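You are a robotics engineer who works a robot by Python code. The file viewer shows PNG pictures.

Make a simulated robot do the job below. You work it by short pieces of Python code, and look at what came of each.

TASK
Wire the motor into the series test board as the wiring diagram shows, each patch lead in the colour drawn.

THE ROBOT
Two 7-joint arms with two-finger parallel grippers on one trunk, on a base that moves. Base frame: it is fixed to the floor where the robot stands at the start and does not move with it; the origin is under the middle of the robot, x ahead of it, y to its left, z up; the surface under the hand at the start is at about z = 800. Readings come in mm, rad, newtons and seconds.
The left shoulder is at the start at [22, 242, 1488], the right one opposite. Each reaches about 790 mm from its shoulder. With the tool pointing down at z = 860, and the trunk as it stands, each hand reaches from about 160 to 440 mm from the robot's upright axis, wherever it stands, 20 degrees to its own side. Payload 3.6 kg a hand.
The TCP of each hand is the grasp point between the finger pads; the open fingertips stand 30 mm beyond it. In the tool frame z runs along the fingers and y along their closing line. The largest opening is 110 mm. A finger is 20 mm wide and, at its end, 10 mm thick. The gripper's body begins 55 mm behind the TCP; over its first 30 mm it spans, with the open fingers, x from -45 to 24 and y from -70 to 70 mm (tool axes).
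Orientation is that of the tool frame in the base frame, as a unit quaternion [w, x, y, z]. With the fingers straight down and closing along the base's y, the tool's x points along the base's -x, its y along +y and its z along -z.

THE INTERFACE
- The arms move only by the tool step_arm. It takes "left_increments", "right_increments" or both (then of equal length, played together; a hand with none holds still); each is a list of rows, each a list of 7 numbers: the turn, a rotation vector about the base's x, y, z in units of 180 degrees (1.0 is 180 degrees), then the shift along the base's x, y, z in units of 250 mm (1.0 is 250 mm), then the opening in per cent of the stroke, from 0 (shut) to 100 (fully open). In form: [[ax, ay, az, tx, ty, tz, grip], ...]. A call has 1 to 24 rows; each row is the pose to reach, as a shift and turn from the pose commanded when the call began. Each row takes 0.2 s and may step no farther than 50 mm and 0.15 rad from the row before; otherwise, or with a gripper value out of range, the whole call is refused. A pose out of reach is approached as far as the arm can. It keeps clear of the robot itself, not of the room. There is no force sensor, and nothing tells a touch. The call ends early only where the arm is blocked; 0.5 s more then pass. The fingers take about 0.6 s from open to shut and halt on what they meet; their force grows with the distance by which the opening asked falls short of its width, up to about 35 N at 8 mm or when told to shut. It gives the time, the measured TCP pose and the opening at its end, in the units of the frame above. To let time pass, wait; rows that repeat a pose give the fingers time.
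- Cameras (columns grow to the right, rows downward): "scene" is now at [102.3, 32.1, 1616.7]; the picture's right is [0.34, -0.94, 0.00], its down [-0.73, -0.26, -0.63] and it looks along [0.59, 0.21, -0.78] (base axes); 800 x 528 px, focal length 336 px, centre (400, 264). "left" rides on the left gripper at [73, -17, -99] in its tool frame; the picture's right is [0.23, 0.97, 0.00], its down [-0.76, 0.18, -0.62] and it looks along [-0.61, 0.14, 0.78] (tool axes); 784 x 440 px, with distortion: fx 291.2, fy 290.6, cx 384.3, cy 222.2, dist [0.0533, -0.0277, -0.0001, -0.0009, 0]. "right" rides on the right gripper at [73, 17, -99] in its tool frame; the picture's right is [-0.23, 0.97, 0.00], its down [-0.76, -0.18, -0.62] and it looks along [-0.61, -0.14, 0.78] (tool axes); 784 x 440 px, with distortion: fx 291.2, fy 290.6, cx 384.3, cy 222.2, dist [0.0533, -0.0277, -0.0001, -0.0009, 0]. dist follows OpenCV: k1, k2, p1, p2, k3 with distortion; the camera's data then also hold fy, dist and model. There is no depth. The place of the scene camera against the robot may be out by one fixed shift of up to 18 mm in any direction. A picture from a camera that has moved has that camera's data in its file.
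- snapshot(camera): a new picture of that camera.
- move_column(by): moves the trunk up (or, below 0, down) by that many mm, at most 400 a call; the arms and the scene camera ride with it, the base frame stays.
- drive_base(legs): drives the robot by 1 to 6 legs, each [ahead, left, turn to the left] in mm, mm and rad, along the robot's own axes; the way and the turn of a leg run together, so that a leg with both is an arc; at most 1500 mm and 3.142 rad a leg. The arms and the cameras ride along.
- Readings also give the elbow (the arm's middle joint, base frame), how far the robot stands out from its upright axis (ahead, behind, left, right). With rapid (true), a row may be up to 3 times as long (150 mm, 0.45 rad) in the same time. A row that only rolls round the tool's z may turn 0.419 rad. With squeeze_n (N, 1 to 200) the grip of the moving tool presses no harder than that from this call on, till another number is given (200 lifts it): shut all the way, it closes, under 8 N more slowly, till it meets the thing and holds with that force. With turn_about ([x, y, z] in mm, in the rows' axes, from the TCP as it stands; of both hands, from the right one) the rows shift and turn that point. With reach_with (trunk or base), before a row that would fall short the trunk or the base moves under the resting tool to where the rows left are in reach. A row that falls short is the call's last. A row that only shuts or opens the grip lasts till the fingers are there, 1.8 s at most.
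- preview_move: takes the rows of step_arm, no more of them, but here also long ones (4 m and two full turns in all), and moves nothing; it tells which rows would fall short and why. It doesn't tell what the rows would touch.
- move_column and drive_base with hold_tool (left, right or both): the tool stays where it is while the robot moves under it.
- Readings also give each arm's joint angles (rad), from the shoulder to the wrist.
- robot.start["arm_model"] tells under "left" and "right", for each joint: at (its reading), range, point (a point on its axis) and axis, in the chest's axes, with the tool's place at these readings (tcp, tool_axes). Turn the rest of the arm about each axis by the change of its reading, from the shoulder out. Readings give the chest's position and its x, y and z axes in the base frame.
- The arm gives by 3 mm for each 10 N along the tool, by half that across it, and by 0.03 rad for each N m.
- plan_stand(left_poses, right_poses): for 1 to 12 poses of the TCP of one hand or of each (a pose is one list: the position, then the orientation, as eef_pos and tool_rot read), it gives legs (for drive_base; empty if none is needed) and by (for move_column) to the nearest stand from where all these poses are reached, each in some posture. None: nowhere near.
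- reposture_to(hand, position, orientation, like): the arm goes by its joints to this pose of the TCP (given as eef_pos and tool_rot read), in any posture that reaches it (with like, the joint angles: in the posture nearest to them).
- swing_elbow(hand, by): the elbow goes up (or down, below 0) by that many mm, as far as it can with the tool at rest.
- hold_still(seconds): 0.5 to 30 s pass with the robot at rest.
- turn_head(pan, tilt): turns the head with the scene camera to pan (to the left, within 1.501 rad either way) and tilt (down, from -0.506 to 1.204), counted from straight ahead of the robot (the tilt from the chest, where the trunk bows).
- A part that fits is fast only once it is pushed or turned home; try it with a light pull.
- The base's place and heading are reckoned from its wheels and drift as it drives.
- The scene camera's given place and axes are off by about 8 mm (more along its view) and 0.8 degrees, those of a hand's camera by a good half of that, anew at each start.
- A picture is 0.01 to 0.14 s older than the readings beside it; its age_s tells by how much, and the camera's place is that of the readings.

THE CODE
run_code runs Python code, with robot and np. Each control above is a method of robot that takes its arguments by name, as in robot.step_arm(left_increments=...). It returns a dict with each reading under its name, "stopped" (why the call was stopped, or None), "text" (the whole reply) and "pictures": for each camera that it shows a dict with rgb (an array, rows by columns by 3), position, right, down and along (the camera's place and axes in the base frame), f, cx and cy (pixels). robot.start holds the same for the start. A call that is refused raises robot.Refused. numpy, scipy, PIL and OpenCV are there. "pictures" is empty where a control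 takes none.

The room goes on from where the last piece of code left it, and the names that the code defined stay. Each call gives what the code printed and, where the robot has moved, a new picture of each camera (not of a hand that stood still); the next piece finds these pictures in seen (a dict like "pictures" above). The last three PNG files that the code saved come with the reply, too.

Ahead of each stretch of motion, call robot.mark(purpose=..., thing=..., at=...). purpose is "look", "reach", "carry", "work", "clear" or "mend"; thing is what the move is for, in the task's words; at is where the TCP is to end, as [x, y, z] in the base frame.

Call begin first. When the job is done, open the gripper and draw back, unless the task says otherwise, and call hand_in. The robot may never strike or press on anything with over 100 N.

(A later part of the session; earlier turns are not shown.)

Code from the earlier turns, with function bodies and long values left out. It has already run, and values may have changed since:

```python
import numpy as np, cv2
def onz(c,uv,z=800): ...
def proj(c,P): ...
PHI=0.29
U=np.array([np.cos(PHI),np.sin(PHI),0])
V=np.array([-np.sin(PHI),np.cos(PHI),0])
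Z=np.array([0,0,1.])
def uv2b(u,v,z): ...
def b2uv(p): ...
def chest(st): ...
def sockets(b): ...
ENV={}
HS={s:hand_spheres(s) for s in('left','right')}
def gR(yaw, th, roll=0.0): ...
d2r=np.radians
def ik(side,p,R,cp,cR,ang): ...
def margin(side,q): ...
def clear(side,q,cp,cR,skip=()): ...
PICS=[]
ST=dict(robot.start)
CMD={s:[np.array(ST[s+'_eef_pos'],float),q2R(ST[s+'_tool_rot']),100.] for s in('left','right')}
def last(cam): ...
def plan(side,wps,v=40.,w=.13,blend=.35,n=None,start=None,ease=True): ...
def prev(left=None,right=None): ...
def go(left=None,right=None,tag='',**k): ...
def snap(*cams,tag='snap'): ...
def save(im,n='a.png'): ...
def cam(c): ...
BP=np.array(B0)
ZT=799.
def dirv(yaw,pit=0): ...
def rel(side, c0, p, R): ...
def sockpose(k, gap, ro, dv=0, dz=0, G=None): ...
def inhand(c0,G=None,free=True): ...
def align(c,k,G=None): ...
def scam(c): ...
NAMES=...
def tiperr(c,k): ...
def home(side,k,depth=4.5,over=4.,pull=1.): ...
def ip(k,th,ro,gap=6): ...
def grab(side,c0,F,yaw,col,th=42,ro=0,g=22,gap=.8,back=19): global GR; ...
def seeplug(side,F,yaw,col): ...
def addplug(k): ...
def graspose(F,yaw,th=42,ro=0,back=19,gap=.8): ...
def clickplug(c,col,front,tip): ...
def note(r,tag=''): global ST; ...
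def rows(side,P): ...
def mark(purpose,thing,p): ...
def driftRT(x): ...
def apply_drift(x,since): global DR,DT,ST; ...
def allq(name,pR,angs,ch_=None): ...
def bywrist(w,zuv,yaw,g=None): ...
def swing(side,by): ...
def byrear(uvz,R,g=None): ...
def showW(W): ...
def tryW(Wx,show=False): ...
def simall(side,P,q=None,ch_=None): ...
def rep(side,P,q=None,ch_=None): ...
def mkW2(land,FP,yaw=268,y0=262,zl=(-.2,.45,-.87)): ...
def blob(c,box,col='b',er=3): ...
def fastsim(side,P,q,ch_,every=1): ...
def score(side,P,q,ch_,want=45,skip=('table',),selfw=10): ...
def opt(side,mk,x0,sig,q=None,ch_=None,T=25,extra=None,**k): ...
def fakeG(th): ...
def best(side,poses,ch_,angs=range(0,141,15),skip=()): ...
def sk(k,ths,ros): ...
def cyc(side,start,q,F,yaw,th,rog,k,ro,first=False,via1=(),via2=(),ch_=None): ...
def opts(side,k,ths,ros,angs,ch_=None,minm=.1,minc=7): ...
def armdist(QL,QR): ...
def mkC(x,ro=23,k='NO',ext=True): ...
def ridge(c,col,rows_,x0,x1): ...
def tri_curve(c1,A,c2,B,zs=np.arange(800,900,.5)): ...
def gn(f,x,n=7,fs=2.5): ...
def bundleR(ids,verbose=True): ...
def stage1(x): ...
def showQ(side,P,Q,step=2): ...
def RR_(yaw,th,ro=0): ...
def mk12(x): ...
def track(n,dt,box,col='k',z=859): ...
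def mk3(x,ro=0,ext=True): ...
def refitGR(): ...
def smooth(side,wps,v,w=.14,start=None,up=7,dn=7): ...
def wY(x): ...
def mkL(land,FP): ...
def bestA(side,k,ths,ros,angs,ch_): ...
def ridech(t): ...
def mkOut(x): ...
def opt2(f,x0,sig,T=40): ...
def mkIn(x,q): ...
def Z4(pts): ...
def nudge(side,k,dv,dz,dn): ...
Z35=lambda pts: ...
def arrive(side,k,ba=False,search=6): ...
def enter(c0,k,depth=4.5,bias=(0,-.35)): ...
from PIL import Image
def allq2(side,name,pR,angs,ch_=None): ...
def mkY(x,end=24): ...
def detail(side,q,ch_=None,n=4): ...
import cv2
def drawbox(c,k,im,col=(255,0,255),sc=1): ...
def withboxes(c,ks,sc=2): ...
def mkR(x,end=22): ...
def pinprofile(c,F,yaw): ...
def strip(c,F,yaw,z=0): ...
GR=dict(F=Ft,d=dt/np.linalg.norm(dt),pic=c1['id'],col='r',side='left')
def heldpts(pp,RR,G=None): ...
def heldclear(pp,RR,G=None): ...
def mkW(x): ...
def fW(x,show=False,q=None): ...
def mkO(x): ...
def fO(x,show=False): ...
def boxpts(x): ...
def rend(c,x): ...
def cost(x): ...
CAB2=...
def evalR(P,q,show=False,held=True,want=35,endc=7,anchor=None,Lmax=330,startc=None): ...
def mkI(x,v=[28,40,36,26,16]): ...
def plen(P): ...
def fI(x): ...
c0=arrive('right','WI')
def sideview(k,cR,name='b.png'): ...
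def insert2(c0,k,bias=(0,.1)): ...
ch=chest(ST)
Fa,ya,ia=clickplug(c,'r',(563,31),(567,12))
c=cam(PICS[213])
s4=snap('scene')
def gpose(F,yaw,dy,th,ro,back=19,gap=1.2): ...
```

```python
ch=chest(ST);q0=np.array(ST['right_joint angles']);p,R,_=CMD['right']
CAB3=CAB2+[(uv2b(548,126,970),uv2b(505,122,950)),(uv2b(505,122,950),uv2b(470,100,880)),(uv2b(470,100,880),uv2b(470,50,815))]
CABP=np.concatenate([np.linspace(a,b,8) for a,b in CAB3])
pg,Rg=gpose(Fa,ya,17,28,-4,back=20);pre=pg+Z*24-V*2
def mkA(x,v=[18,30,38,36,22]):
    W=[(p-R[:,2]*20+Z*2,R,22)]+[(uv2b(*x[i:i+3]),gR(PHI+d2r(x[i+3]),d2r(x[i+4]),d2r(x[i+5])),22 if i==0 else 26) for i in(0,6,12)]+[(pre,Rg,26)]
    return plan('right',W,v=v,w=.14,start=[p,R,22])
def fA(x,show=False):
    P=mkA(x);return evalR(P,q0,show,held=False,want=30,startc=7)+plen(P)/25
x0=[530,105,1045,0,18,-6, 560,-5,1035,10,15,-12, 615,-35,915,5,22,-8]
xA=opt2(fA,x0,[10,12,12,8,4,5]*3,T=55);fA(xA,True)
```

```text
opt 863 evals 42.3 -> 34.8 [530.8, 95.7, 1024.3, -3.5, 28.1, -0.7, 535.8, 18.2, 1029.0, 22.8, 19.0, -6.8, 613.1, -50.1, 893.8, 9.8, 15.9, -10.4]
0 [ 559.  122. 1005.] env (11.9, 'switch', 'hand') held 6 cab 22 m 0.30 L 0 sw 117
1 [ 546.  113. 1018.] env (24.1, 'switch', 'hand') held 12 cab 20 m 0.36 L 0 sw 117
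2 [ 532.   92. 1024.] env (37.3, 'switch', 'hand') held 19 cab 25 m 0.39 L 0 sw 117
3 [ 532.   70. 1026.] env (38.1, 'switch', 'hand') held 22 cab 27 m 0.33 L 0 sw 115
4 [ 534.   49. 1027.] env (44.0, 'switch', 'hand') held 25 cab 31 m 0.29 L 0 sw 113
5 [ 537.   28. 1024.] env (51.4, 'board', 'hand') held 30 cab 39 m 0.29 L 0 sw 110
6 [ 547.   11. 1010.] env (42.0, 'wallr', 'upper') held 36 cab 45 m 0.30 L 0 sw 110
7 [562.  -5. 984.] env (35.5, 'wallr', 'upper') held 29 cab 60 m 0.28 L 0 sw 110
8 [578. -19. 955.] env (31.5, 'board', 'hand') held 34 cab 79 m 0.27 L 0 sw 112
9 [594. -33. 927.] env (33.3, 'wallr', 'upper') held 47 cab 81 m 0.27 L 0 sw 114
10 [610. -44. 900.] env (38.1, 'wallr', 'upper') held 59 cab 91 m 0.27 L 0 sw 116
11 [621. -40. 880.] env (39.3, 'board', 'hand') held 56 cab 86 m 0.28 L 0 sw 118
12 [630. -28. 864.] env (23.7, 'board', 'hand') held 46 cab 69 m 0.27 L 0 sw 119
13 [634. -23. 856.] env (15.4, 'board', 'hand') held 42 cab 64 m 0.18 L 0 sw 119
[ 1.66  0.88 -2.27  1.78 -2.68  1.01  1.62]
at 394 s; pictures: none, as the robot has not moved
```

```python
P=mkA(xA,v=[16,26,36,34,14]);Q=rep('right',P+[(pg,Rg,26)]);prev(right=P+[(pg,Rg,26)])
mark('clear','red patch lead',p-R[:,2]*20);go(right=[(p,R,22)],tag='open')
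mark('reach','red patch lead',pg);go(right=P,tag='pre')
c0,F,yaw=seeplug('right',Fa,ya,'r');save(strip(cam(c0),F,yaw),'b.png')
```

```text
17 rows; env (11.5, 'switch', 'hand') 0 self 149 3 margin 0.15 err 0.0 q [ 1.58  0.85 -2.24  1.72 -2.72  0.98  1.65] sw 119
preview: every row is in reach
right t 394.1 uv [562.8 122.5 995.7] err [-1.  -0.4 -1. ] [-1. -1. -1.] w 24.7 q [ 1.97  0.54 -2.18  2.02 -2.57  1.43  1.74] sw 117 (11.8, 'switch', 'hand') chest [  46.27   83.66 1235.4 ]
right t 397.8 uv [633.2 -22.  855.8] err [-0.8  1.  -0.6] [6. 1. 2.] w 28.8 q [ 1.57  0.92 -2.13  1.79 -2.71  1.06  1.54] sw 114 (14.6, 'board', 'hand') chest [  46.36   84.56 1235.  ]
pic 217 [] 6 shift [ 0.38 -0.97  0.02] [ 0.11 -0.25 -5.05] rms 0.98
plug [659.45 -20.22 805.85] yaw -18.7 (61, 65, 0.25)
free fit: dz 3.3 pitch 3.9
at 398 s; pictures: scene, right, a.png, b.png
```

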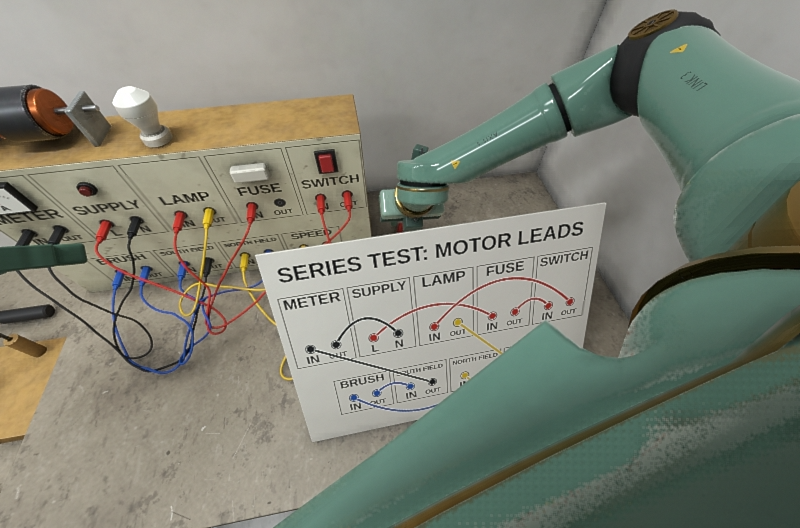

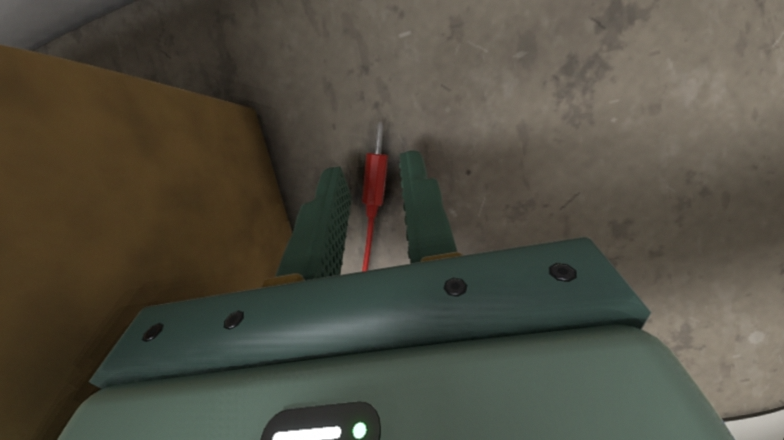

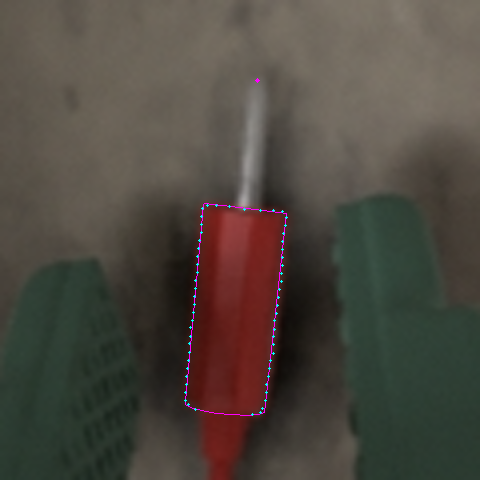

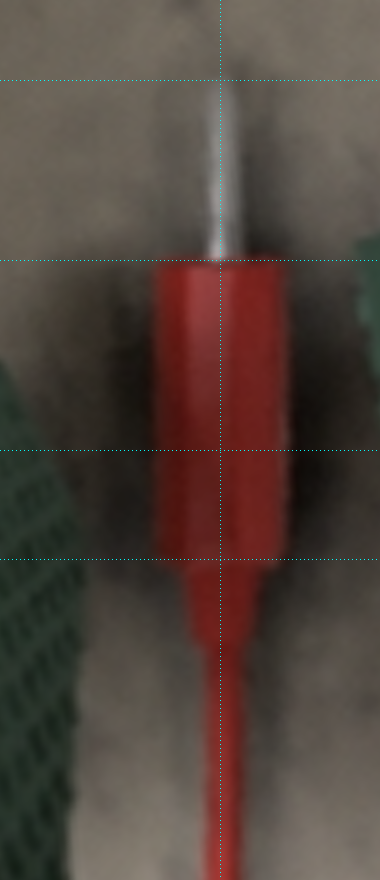

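```python
c=cam(c0);print('board rear corner',b2uv(onz(c,(257,112),ZT)),'side foot',b2uv(onz(c,(286,222),ZT)))
ch=chest(ST)
for dy,ro in((18,-4),(20,-5)):
    pg,Rg=gpose(F,yaw,dy,28,ro,back=20);pg=pg-V*2
    Q=rep('right',plan('right',[(pg,Rg,26)],v=12));print(detail('right',Q[-1]))
pc,Rc=rel('right',c0,pg,Rg);prev(right=plan('right',[(pc,Rc,26)],v=12))
```

```text
board rear corner [700.62  50.45 799.85] side foot [628.82  52.2  799.85]
4 rows; env (9.5, 'board', 'hand') 3 self 237 0 margin 0.13 err 0.0 q [ 1.51  0.87 -2.13  1.71 -2.73  1.03  1.57] sw 115
board 10 hand[-17. -46. -63.]; plugWO 46 wrist[   0.    0. -190.]; card 52 fore[ 507. -164. 1113.]; switch 62 wrist[   0.    0. -190.]
4 rows; env (12.8, 'board', 'hand') 3 self 237 0 margin 0.13 err 0.0 q [ 1.5   0.89 -2.12  1.72 -2.73  0.99  1.56] sw 115
board 13 hand[-17. -46. -63.]; card 51 fore[ 506. -170. 1113.]; plugWO 53 wrist[   0.    0. -190.]; switch 68 wrist[   0.    0. -190.]
preview: every row is in reach
at 398 s; pictures: scene
```

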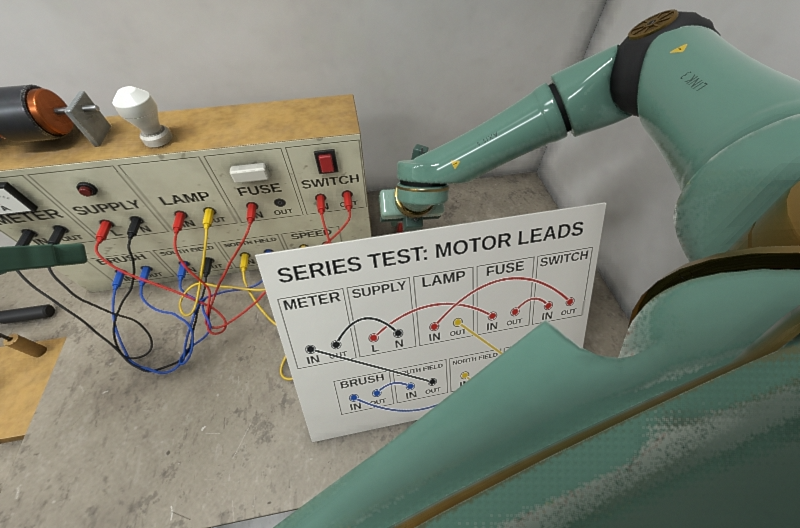

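```python
yh=yaw+d2r(17);Fh=F-dirv(yaw)*20+dirv(yh)*20-V*1
mark('reach','red patch lead',graspose(Fh,yh,28,-4,back=20)[0])
c1=grab('right',c0,Fh,yh,'r',28,-4,g=26,gap=1.8,back=20);save(strip(cam(c1),Fh,yh),'b.png')
```

```text
right t 399.3 uv [635.4 -15.9 834.3] err [-0.3  1.   0.2] [6. 4. 5.] w 10.8 q [ 1.5   0.87 -2.11  1.72 -2.73  1.05  1.57] sw 114 (7.3, 'board', 'hand') chest [  46.26   84.76 1235.1 ]
pic 217 [] 17 shift [ 0.35 -0.95  0.01] [-0.23 -0.26 -4.18]
pic 218 [] 8 shift [ 0.39 -0.74 -0.43] [ 0.4   0.07 -2.49]
plug moved [1.31 1.41 0.  ] in tool [ 9.76 -0.86 37.13] [ 0.88 -0.01  0.47] (22, 0.3) corner over table 3.0
at 399 s; pictures: scene, right, a.png, b.png
```

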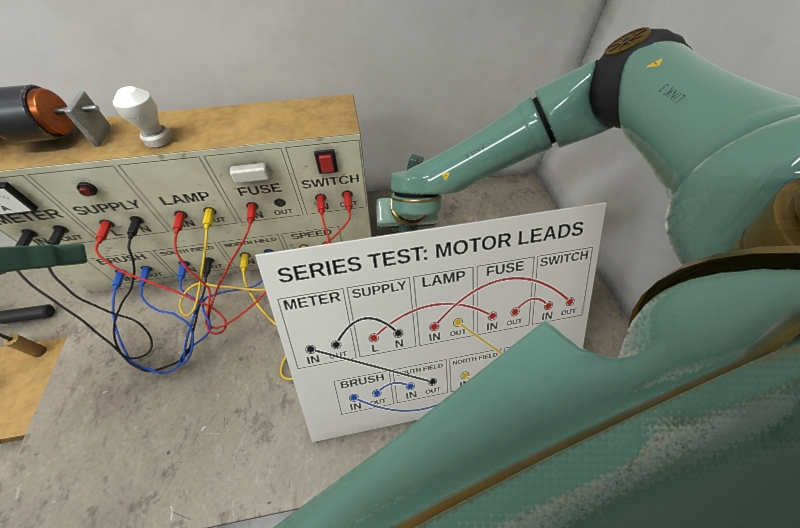

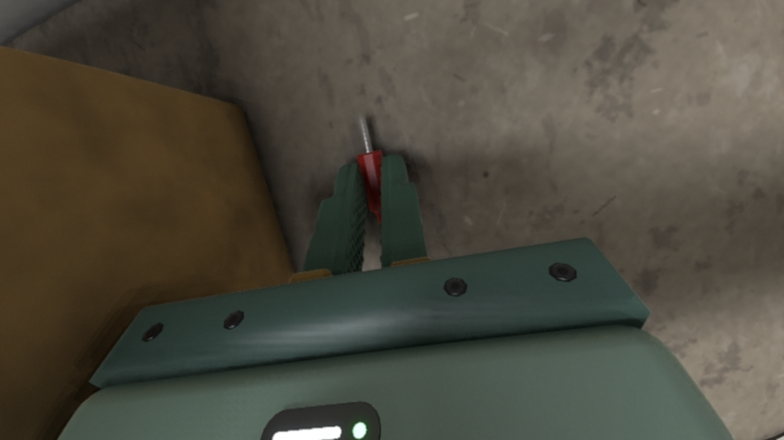

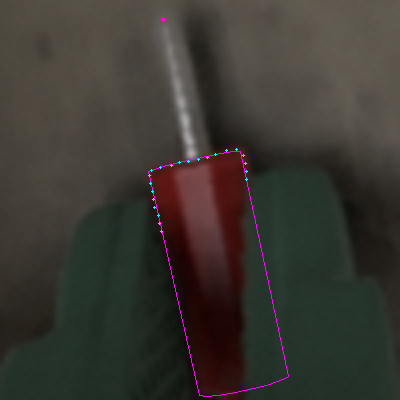

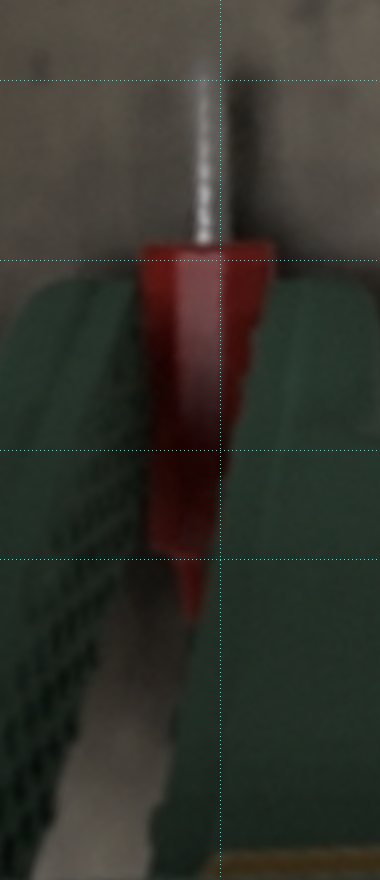

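```python
ch=chest(ST);q0=np.array(ST['right_joint angles']);p,R,_=CMD['right']
ro=-8;p1,R1=sockpose('FO',7,ro)
def mkF(x,v=[24,40,38,32,16]):
    W=[(p+Z*30-U*8-V*16,gR(yh+d2r(3),d2r(24),d2r(-7)))]+[(uv2b(*x[i:i+3]),gR(PHI+d2r(x[i+3]),d2r(x[i+4]),d2r(x[i+5]))) for i in(0,6,12)]+[(p1,R1)]
    return plan('right',W,v=v,w=.14)
def fF(x,show=False): P=mkF(x);return evalR(P,q0,show,want=30)+plen(P)/25
x0=[580,-30,950,15,17,-10, 525,35,1045,15,15,-6, 520,170,1035,2,18,-8]
xF=opt2(fF,x0,[12,12,12,8,4,5]*3,T=55);fF(xF,True)
```

```text
opt 527 evals 36.4 -> 32.2 [562.2, -26.4, 952.9, 9.6, 15.9, -9.1, 507.8, 68.9, 1045.6, -14.1, 13.5, 3.5, 504.0, 146.8, 1037.3, -1.7, 5.6, -13.0]
0 [632. -23. 845.] env (16.3, 'board', 'hand') held 42 cab 67 m 0.19 L 0 sw 114
1 [624. -32. 868.] env (29.2, 'board', 'hand') held 49 cab 74 m 0.29 L 0 sw 113
2 [602. -30. 899.] env (28.9, 'board', 'hand') held 47 cab 70 m 0.39 L 0 sw 111
3 [578. -27. 931.] env (29.1, 'wallr', 'upper') held 45 cab 72 m 0.42 L 0 sw 108
4 [558. -16. 960.] env (31.4, 'wallr', 'upper') held 42 cab 72 m 0.39 L 0 sw 106
5 [543.   7. 986.] env (41.5, 'board', 'hand') held 34 cab 49 m 0.36 L 0 sw 106
6 [ 529.   32. 1010.] env (37.5, 'switch', 'hand') held 25 cab 32 m 0.37 L 0 sw 107
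7 [ 515.   58. 1033.] env (42.7, 'card', 'hand') held 29 cab 38 m 0.42 L 0 sw 108
8 [ 508.   84. 1043.] env (43.0, 'card', 'hand') held 26 cab 32 m 0.46 L 0 sw 107
9 [ 506.  112. 1041.] env (43.5, 'card', 'hand') held 25 cab 33 m 0.49 L 0 sw 104
10 [ 506.  137. 1037.] env (43.1, 'board', 'hand') held 24 cab 32 m 0.53 L 0 sw 101
11 [ 511.  154. 1030.] env (39.9, 'board', 'hand') held 32 cab 39 m 0.55 L 0 sw 102
12 [ 519.  164. 1021.] env (37.7, 'board', 'hand') held 29 cab 35 m 0.57 L 0 sw 105
13 [ 528.  173. 1011.] env (34.7, 'board', 'hand') held 23 cab 33 m 0.52 L 0 sw 107
14 [ 536.  183. 1002.] env (31.3, 'board', 'hand') held 11 cab 29 m 0.42 L 0 sw 109
15 [540. 187. 998.] env (29.6, 'board', 'hand') held 6 cab 24 m 0.38 L 0 sw 110
[ 1.85  0.41 -2.    1.87 -2.48  1.48  1.66]
at 399 s; pictures: none, as the robot has not moved
```

```python
x=np.array([562,-26,953,9,17,-9, 510,62,1048,-4,14,-3, 510,155,1040,-1,13,-9.]);fF(x,True)
P=mkF(x,v=[22,38,36,28,14]);Q=rep('right',P+[(sockpose('FO',-20,ro)[0],R1,0)]);print(detail('right',Q[-1]));prev(right=P+[(sockpose('FO',-20,ro)[0],R1,0)])
```

```text
0 [632. -23. 845.] env (16.1, 'board', 'hand') held 42 cab 67 m 0.18 L 0 sw 114
1 [624. -32. 867.] env (29.1, 'board', 'hand') held 49 cab 74 m 0.29 L 0 sw 113
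2 [603. -30. 897.] env (28.9, 'board', 'hand') held 47 cab 70 m 0.37 L 0 sw 111
3 [580. -28. 929.] env (29.8, 'wallr', 'upper') held 44 cab 70 m 0.43 L 0 sw 108
4 [560. -18. 958.] env (27.0, 'wallr', 'upper') held 42 cab 75 m 0.38 L 0 sw 106
5 [545.   3. 984.] env (43.6, 'board', 'hand') held 34 cab 53 m 0.34 L 0 sw 105
6 [ 531.   26. 1009.] env (44.6, 'board', 'hand') held 27 cab 35 m 0.32 L 0 sw 105
7 [ 518.   50. 1033.] env (44.8, 'card', 'hand') held 28 cab 38 m 0.34 L 0 sw 106
8 [ 511.   77. 1044.] env (44.0, 'card', 'hand') held 28 cab 35 m 0.38 L 0 sw 106
9 [ 510.  107. 1044.] env (43.8, 'card', 'hand') held 29 cab 38 m 0.44 L 0 sw 106
10 [ 510.  137. 1041.] env (43.7, 'card', 'hand') held 26 cab 34 m 0.51 L 0 sw 105
11 [ 514.  157. 1034.] env (43.5, 'card', 'hand') held 35 cab 43 m 0.55 L 0 sw 106
12 [ 521.  167. 1024.] env (43.0, 'card', 'hand') held 30 cab 38 m 0.58 L 0 sw 107
13 [ 529.  175. 1013.] env (38.7, 'fuse', 'hand') held 20 cab 35 m 0.50 L 0 sw 109
14 [ 537.  184. 1003.] env (32.8, 'fuse', 'hand') held 10 cab 29 m 0.42 L 0 sw 110
15 [540. 187. 998.] env (29.6, 'board', 'hand') held 6 cab 24 m 0.39 L 0 sw 111
[ 1.86  0.41 -2.01  1.87 -2.48  1.47  1.66]
19 rows; env (7.8, 'fuse', 'hand') 18 self 158 8 margin 0.18 err 0.0 q [ 1.85  0.43 -2.    1.79 -2.44  1.42  1.59] sw 110
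fuse 8 hand[ -0. -16. -12.]; switch 16 hand[ 17.  46. -63.]; board 19 hand[ -0.  16. -12.]; plugFI 32 hand[ -0. -16. -12.]
preview: every row is in reach
at 399 s; pictures: scene
```

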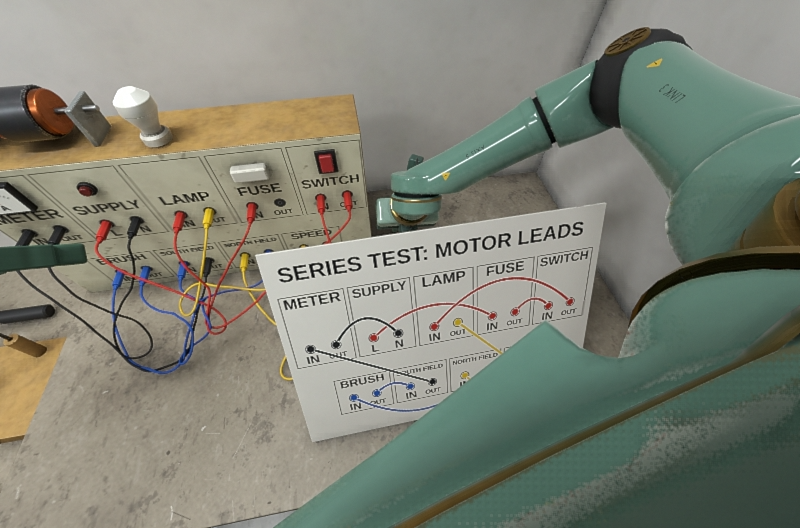

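```python
mark('carry','red patch lead to '+NAMES['FO'],sockpose('FO',-18,ro)[0]);go(right=P,tag='carry');c0=arrive('right','FO')
sideview('FO',cam(c0));l3=last('left');Image.fromarray(l3['rgb'][0:220,440:744]).resize((304*4,220*4),Image.BICUBIC).save('c.png')
```

```text
right t 403.4 uv [538.9 188.5 997.9] err [-1.4  0.7  0.1] [ 0.  4. -1.] w 10.8 q [ 1.86  0.41 -2.02  1.87 -2.47  1.46  1.67] sw 111 (29.4, 'board', 'hand') chest [  46.27   84.26 1235.4 ]
pic 219 [] 11 shift [ 1.15  0.36 -0.24] [ 2.   -0.52 -0.39] rms 0.46
tip: gap 6.96 dv 0.73 dz -0.04 | yaw -0.0 pitch -0.1 deg
in hand [ 0.02 -0.51  0.02  0.01 -0.02] at grasp [ 0.25 -0.59  0.06  0.06 -0.01]
pic 220 ['FO'] 4 shift [ 0.89  0.48 -0.28] [ 1.29 -0.3  -0.59] rms 0.68
px per mm z [ 17.11 -10.73] v [-13.83  -3.35]
at 403 s; pictures: scene, right, a.png, b.png, c.png
```

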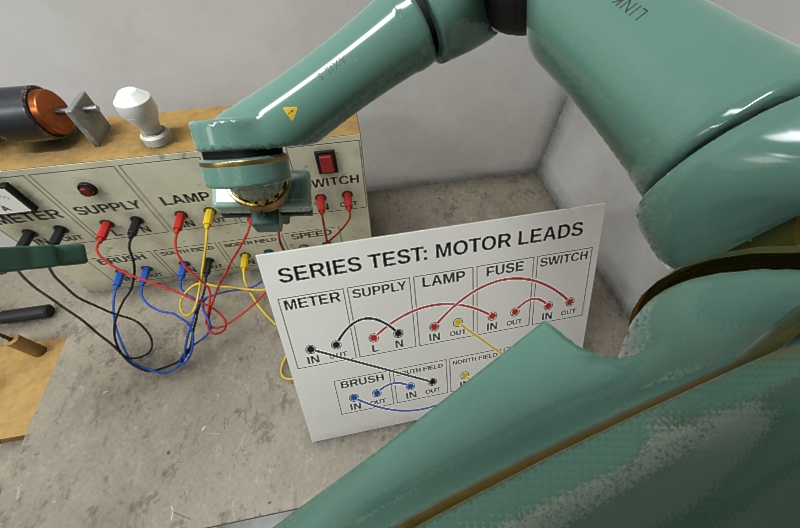

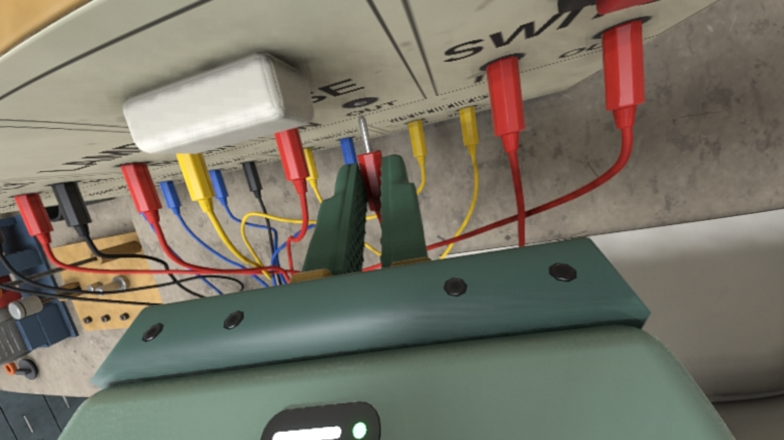

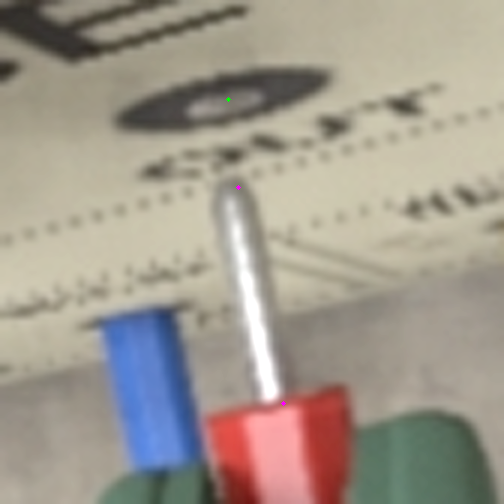

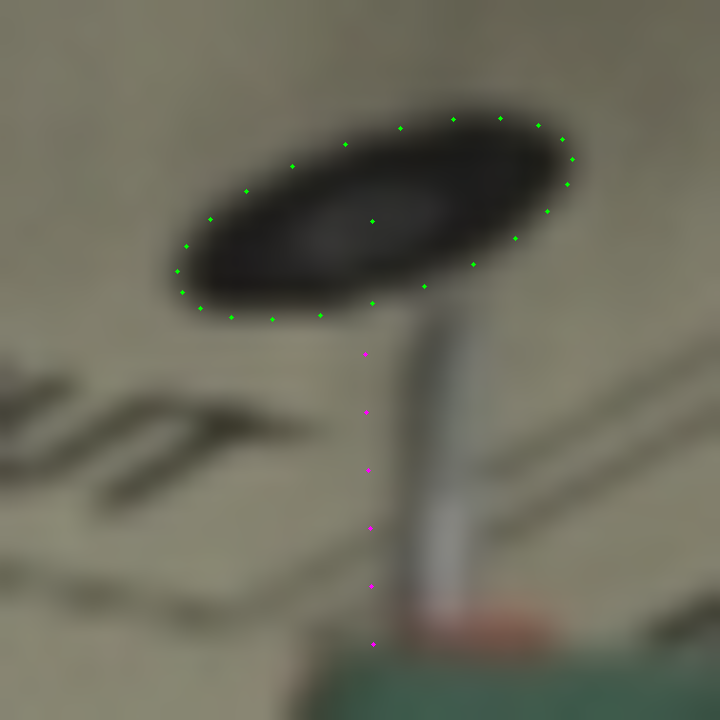

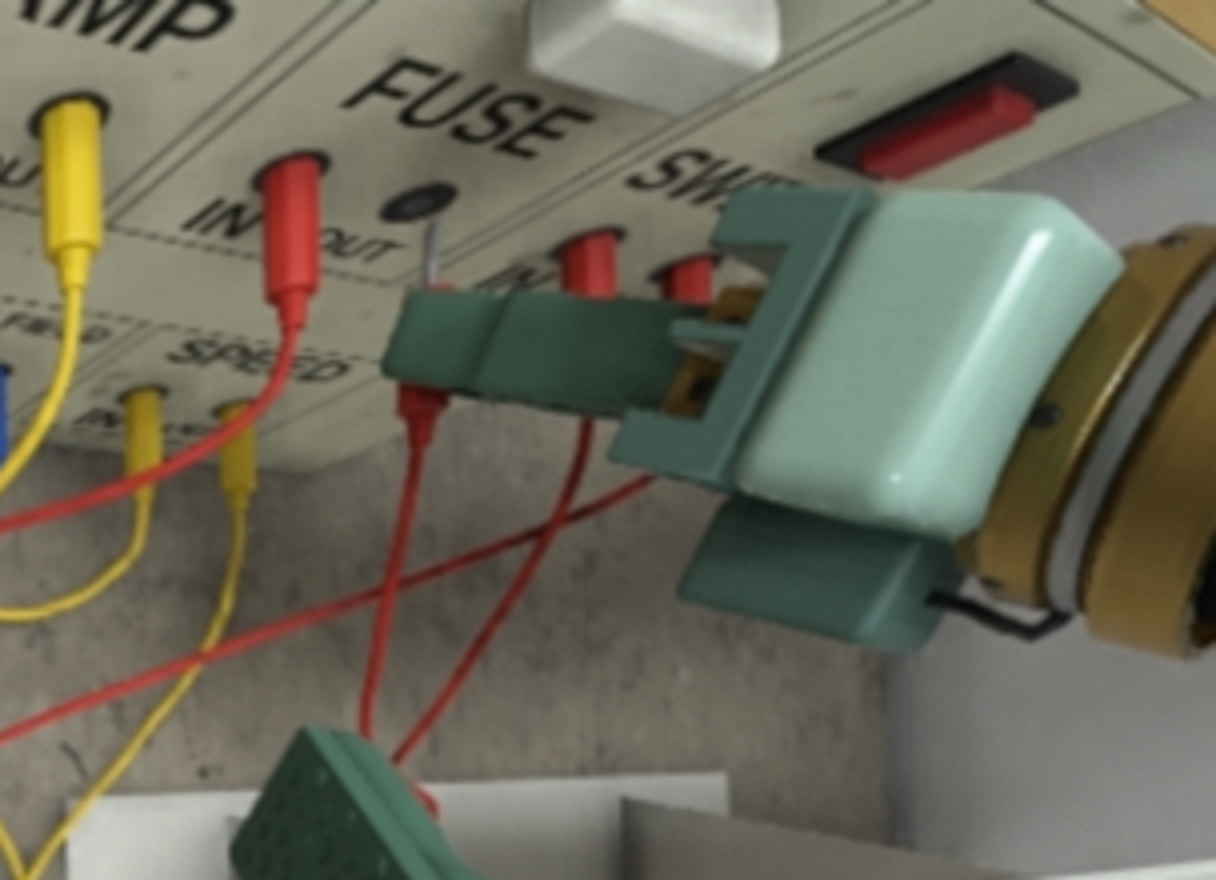

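```python
from scipy.optimize import least_squares
cR=cam(c0);cl=cam(l3);S=sockets(BP)['FO']
def pinline(cl,A,B):
    # centre line of the grey pin against the olive panel, row by row
    g=cl['rgb'].astype(float);ch_=(g[...,2]/(g[...,0]+g[...,1])*2);ua,ub=np.ravel(proj(cl,A)),np.ravel(proj(cl,B));o=[]
    for y in range(int(min(ua[1],ub[1]))+1,int(max(ua[1],ub[1]))+1):
        x=ua[0]+(ub[0]-ua[0])*(y-ua[1])/(ub[1]-ua[1]);xs=np.arange(int(round(x))-4,int(round(x))+5);w=ch_[y,xs];w=np.maximum(w-np.median(np.r_[w[:2],w[-2:]])-.02,0);o.append(((w*xs).sum()/w.sum(),y))
    return np.array(o)
tip0=cR['tp']+cR['tR']@(GR['F']+GR['d']*18);d0=cR['tR']@GR['d']
LP=pinline(cl,tip0+Z*4.3-d0*2,tip0+Z*3.5-d0*16);print(LP.round(2).tolist())
# the same measure on the good SWITCH IN entry, as a check
cl0=cam(PICS[212]);c00=cam(PICS[210]);G0=dict(F=np.array([8.29,0,36.31]),d=np.array([.838,0,.546]))
t0=c00['tp']+c00['tR']@(G0['F']+G0['d']*18);dd=c00['tR']@G0['d'];L0=pinline(cl0,t0-dd*2,t0-dd*16);ua,ub=np.ravel(proj(cl0,t0)),np.ravel(proj(cl0,t0-dd*18))
print('check',(L0[:,0]-(ua[0]+(ub[0]-ua[0])*(L0[:,1]-ua[1])/(ub[1]-ua[1]))).round(2))
u0=np.ravel(proj(cR,tip0));print(u0)
cv=cv2.resize(cR['rgb'][95:225,335:405],None,fx=10,fy=10,interpolation=cv2.INTER_CUBIC);cv2=cv2
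cw=cv2.resize(cl['rgb'][40:130,525:595],None,fx=14,fy=14,interpolation=cv2.INTER_CUBIC)
save(cv,'a.png');save(cw,'b.png')
```

```text
[[548.48, 57.0], [548.39, 58.0], [548.32, 59.0], [548.24, 60.0], [548.28, 61.0], [548.33, 62.0], [548.16, 63.0], [548.23, 64.0], [548.11, 65.0], [547.76, 66.0], [547.54, 67.0], [547.3, 68.0], [547.37, 69.0], [546.81, 70.0], [544.91, 71.0]]
check [0.5  0.52 0.48 0.63 0.58 0.55 0.39 0.29 0.58 0.65 0.77 1.42]
[362.31 116.81]
at 403 s; pictures: a.png, b.png
```

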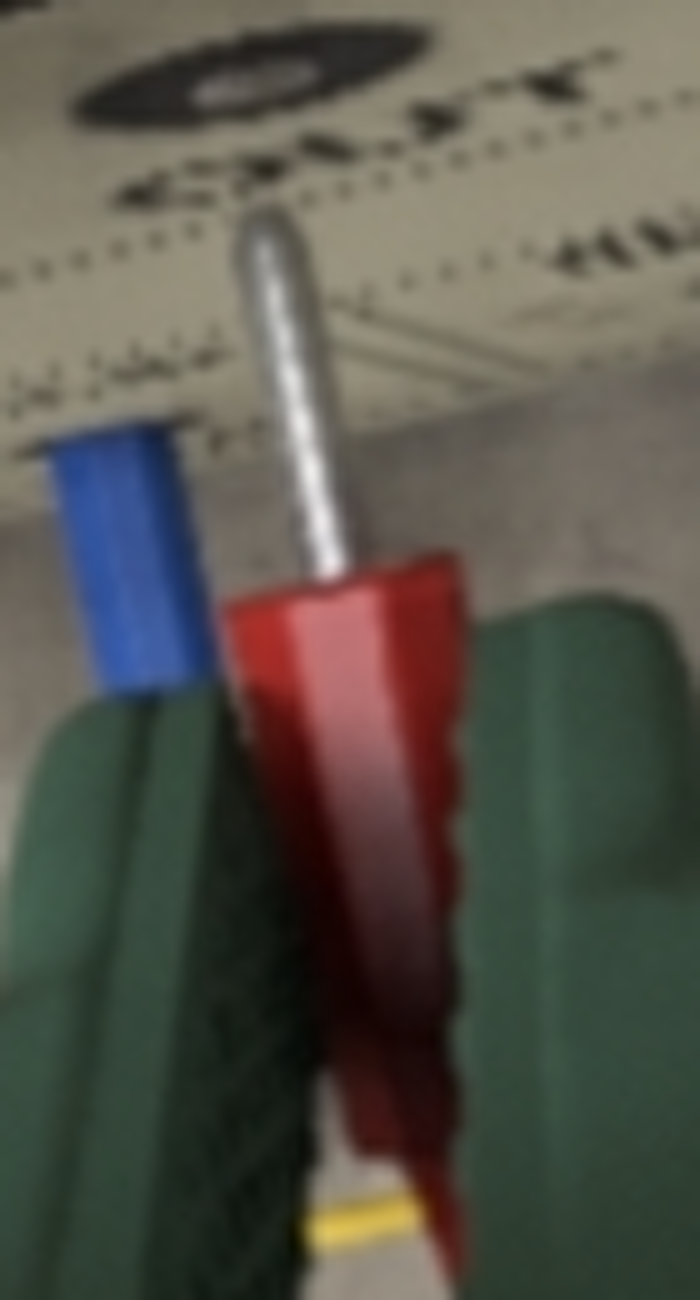

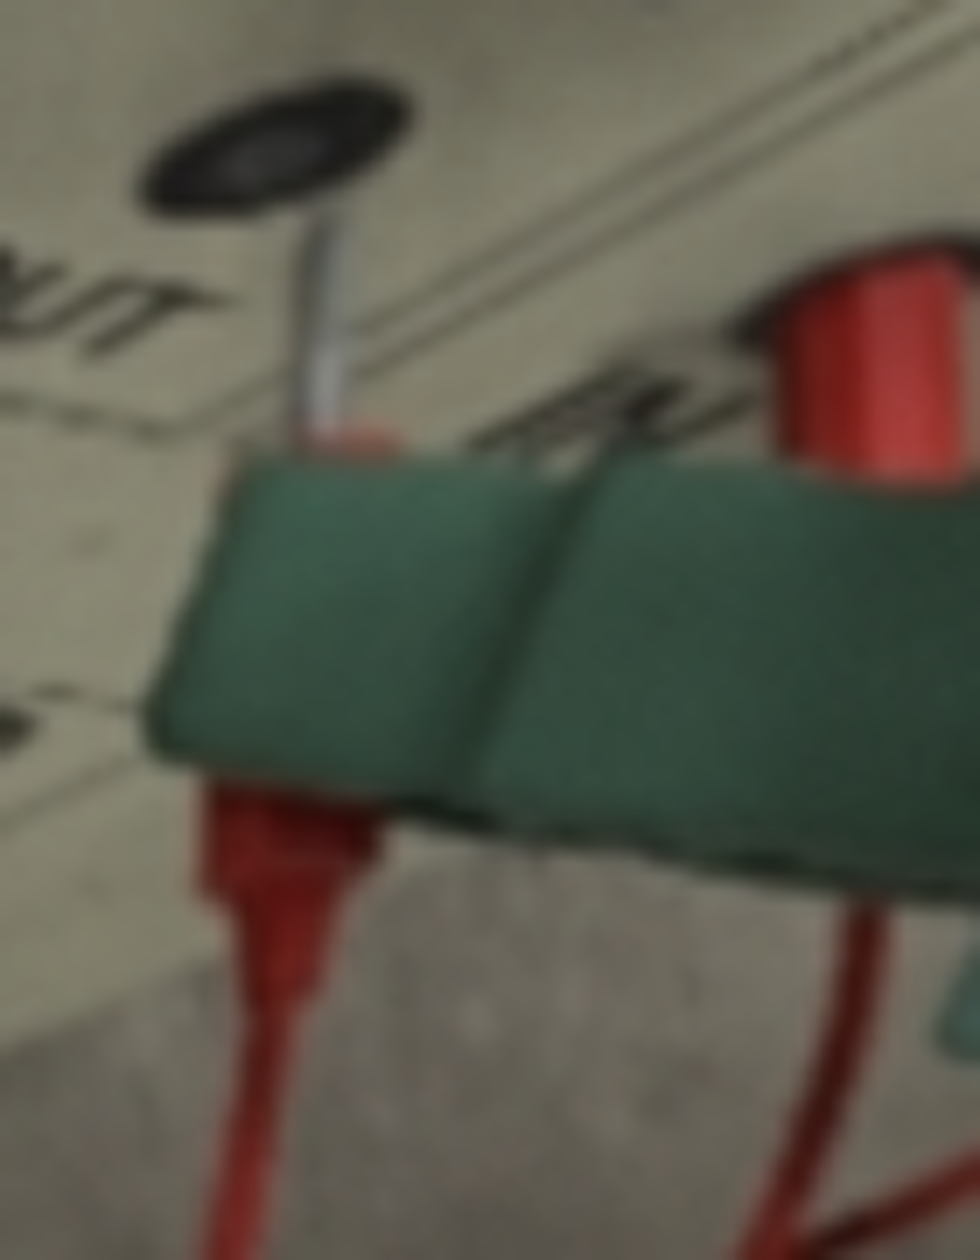

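```python
L=lambda X,Y:np.array([525+X/14-.5,40+Y/14-.5]);Rr=lambda X,Y:np.array([335+X/10-.5,95+Y/10-.5])
oL=L(276,148)-np.ravel(proj(cl,S));oR=Rr(253,77)-np.ravel(proj(cR,S));print('socket offsets',oL,oR)
pl=lambda X:np.ravel(proj(cl,X))+oL;pr=lambda X:np.ravel(proj(cR,X))+oR
def ps(x):
    d=np.array([np.cos(x[3]),x[4],np.sin(x[3])]);return x[:3],d/np.linalg.norm(d)
def ld(u,a,b): t=(b-a)/np.linalg.norm(b-a);return t[0]*(u-a)[1]-t[1]*(u-a)[0]
def res(x):
    Ft,dt=ps(x);Fw=cR['tp']+cR['tR']@Ft;d=cR['tR']@dt;a,b=pl(Fw+d*18),pl(Fw-d*38);a2,b2=pr(Fw+d*18),pr(Fw)
    return np.r_[[ld(L(*u),a,b)/.25 for u in((322,280),(317.5,380),(291,830),(282,980))],(a-L(327,195))/.7,(b2-Rr(342.5,577))/.3,(a2-Rr(262,205))/.5,ld(Rr(280,300),a2,b2)/.3,(Ft[1]+.15)/.5,x[4]/.015]
r=least_squares(res,[*GR['F'],np.arctan2(GR['d'][2],GR['d'][0]),0]);Ft,dt=ps(r.x);print(Ft,dt,'lean %.1f'%np.degrees(r.x[3]),r.fun.round(1),GR['F'],GR['d'])
G2=dict(GR,F=Ft,d=dt);align(cR,'FO',G2)
for ro_ in(-8,):
  for extra in(0,2):
    Gx=dict(G2,d=np.array([np.cos(r.x[3]+d2r(extra)),0,np.sin(r.x[3]+d2r(extra))]))
    q=simall('right',[(*sockpose('FO',-19,ro_,G=Gx),0)])[-1];print(extra,detail('right',q))
print(HS['right'][-9:].round())
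```

```text
socket offsets [ 0.1  -0.53] [-0.82  0.2 ]
[11.16  0.27 35.13] [ 0.92 -0.    0.39] lean 22.8 [ 0.3 -0.1 -0.   0.   0.   1.6 -0.4 -0.5 -0.4  0.4  0.2  0.8 -0. ] [ 9.76  0.   37.13] [0.88 0.   0.47]
tip: gap 6.74 dv -0.11 dz 3.93 | yaw -0.7 pitch 5.0 deg
0 fuse 6 hand[ -0. -16. -12.]; switch 11 hand[ 17.  46. -63.]; board 16 hand[  0.  16. -12.]; plugFI 32 hand[ -0. -16. -12.]
2 fuse 8 hand[ -0. -16. -12.]; switch 13 hand[ 17.  46. -63.]; board 18 hand[  0.  16. -12.]; plugFI 31 hand[ -0. -16. -12.]
[[   0.    0. -150.   38.]
 [  82.   19. -110.   27.]
 [  55.   10. -120.   14.]
 [   0.  -16.  -48.   12.]
 [   0.  -16.  -30.   12.]
 [   0.  -16.  -12.   12.]
 [   0.   16.  -48.   12.]
 [   0.   16.  -30.   12.]
 [   0.   16.  -12.   12.]]
at 403 s; pictures: none, as the robot has not moved
```

```python
GR=dict(G2);GR['d']=np.array([dt[0],0,dt[2]])/np.hypot(dt[0],dt[2]);GR['F']=np.array([Ft[0],.1,Ft[2]]);GR['pic']=c0['id']
pt_,Rt_=sockpose('FO',4,ro);pc,Rc=rel('right',c0,pt_,Rt_)
mark('work','red plug into '+NAMES['FO'],sockpose('FO',-18,ro)[0])
go(right=plan('right',[(pc,Rc,0)],v=4,w=.04),tag='level')
c0=arrive('right','FO');sideview('FO',cam(c0));l3=last('left')
```

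```text
right t 404.5 uv [545.8 187.6 997. ] err [ 0.5  0.8 -0.6] [3. 0. 5.] w 10.8 q [ 1.84  0.44 -1.98  1.82 -2.36  1.41  1.57] sw 109 (19.1, 'board', 'hand') chest [  46.27   84.16 1235.4 ]
pic 221 [] 12 shift [ 0.24 -0.56 -0.24] [ 1.32  0.06 -1.04] rms 0.36
tip: gap 3.96 dv -0.30 dz -0.81 | yaw 0.3 pitch 0.1 deg
in hand [-0.36 -0.47 -0.   -0.04 -0.01] at grasp [-0.32 -0.34 -0.   -0.01 -0.01]
pic 222 ['FO'] 4 shift [ 0.93  0.45 -0.28] [ 1.21 -0.27 -0.52] rms 0.70
px per mm z [ 17.12 -10.73] v [-13.83  -3.35]
at 405 s; pictures: scene, right, a.png, b.png
```

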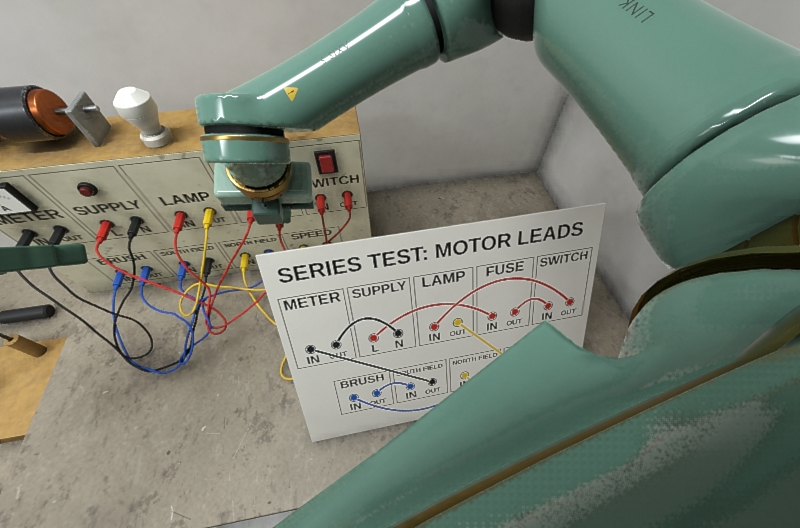

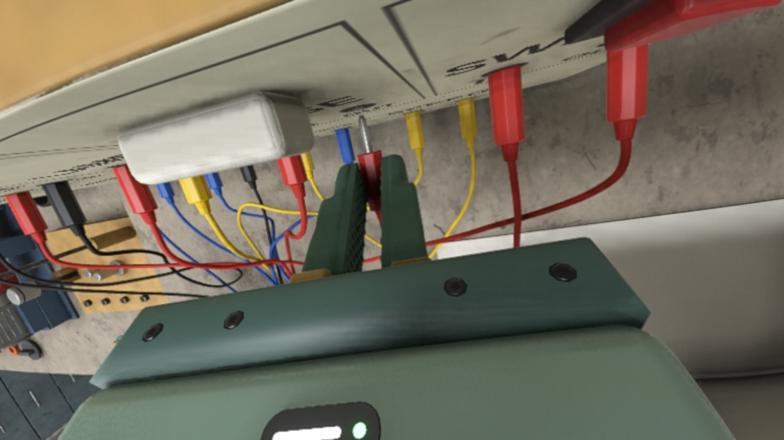

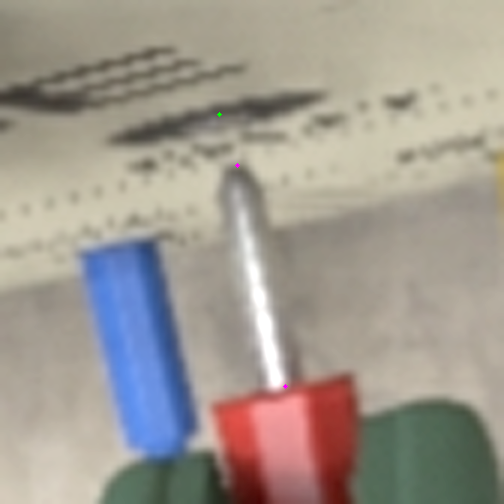

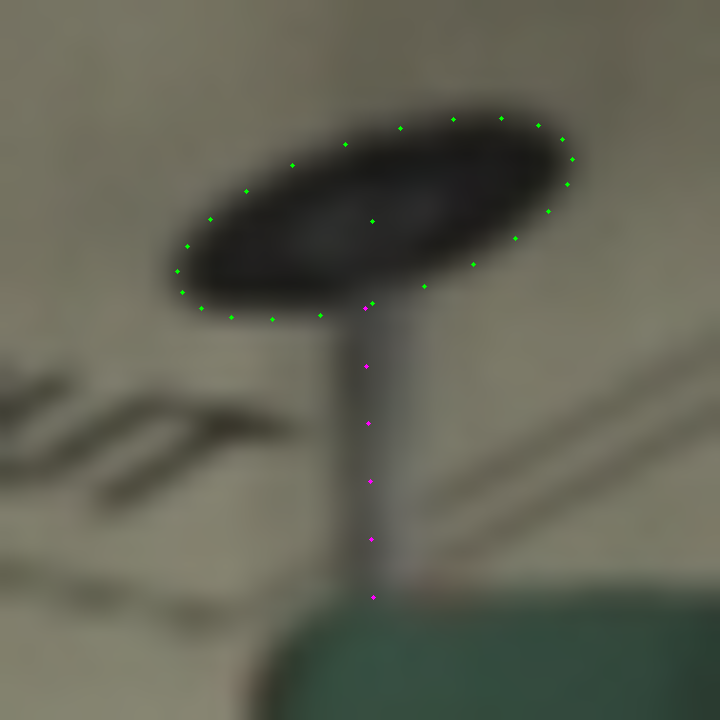

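```python
c1=insert2(c0,'FO',bias=(0.05,-.3))
l3=snap('left');Image.fromarray(l3['rgb'][0:220,440:744]).resize((304*4,220*4),Image.BICUBIC).save('c.png')
```

```text
right t 405.6 uv [553.1 188.7 997.2] err [-0.8  1.  -0.9] [1. 2. 3.] w 10.8 q [ 1.84  0.44 -1.98  1.79 -2.34  1.4   1.54] sw 109 (17.8, 'board', 'hand') chest [  46.17   84.16 1235.4 ]
pic 223 [] 10 shift [ 0.24 -0.06 -0.33] [ 0.9  -0.1  -0.01] rms 0.41
tip: gap -4.07 dv 0.57 dz -0.44 | yaw 0.2 pitch 0.0 deg
in hand [-0.25 -0.35 -0.01 -0.02 -0.02]
right t 406.8 uv [566.  188.3 997.6] err [-5.  -0.9 -0.5] [-3. 12.  7.] w 10.8 q [ 1.83  0.45 -1.97  1.74 -2.31  1.38  1.48] sw 109 (6.2, 'fuse', 'hand') chest [  45.47   84.05 1237.1 ]
pic 224 [] 0 shift [0. 0. 0.] [0. 0. 0.] rms 0.00
tip: gap -16.86 dv 0.54 dz -1.20 | yaw 0.5 pitch -0.6 deg
NOT HOME
at 407 s; pictures: scene, right, e.png, a.png, c.png
```

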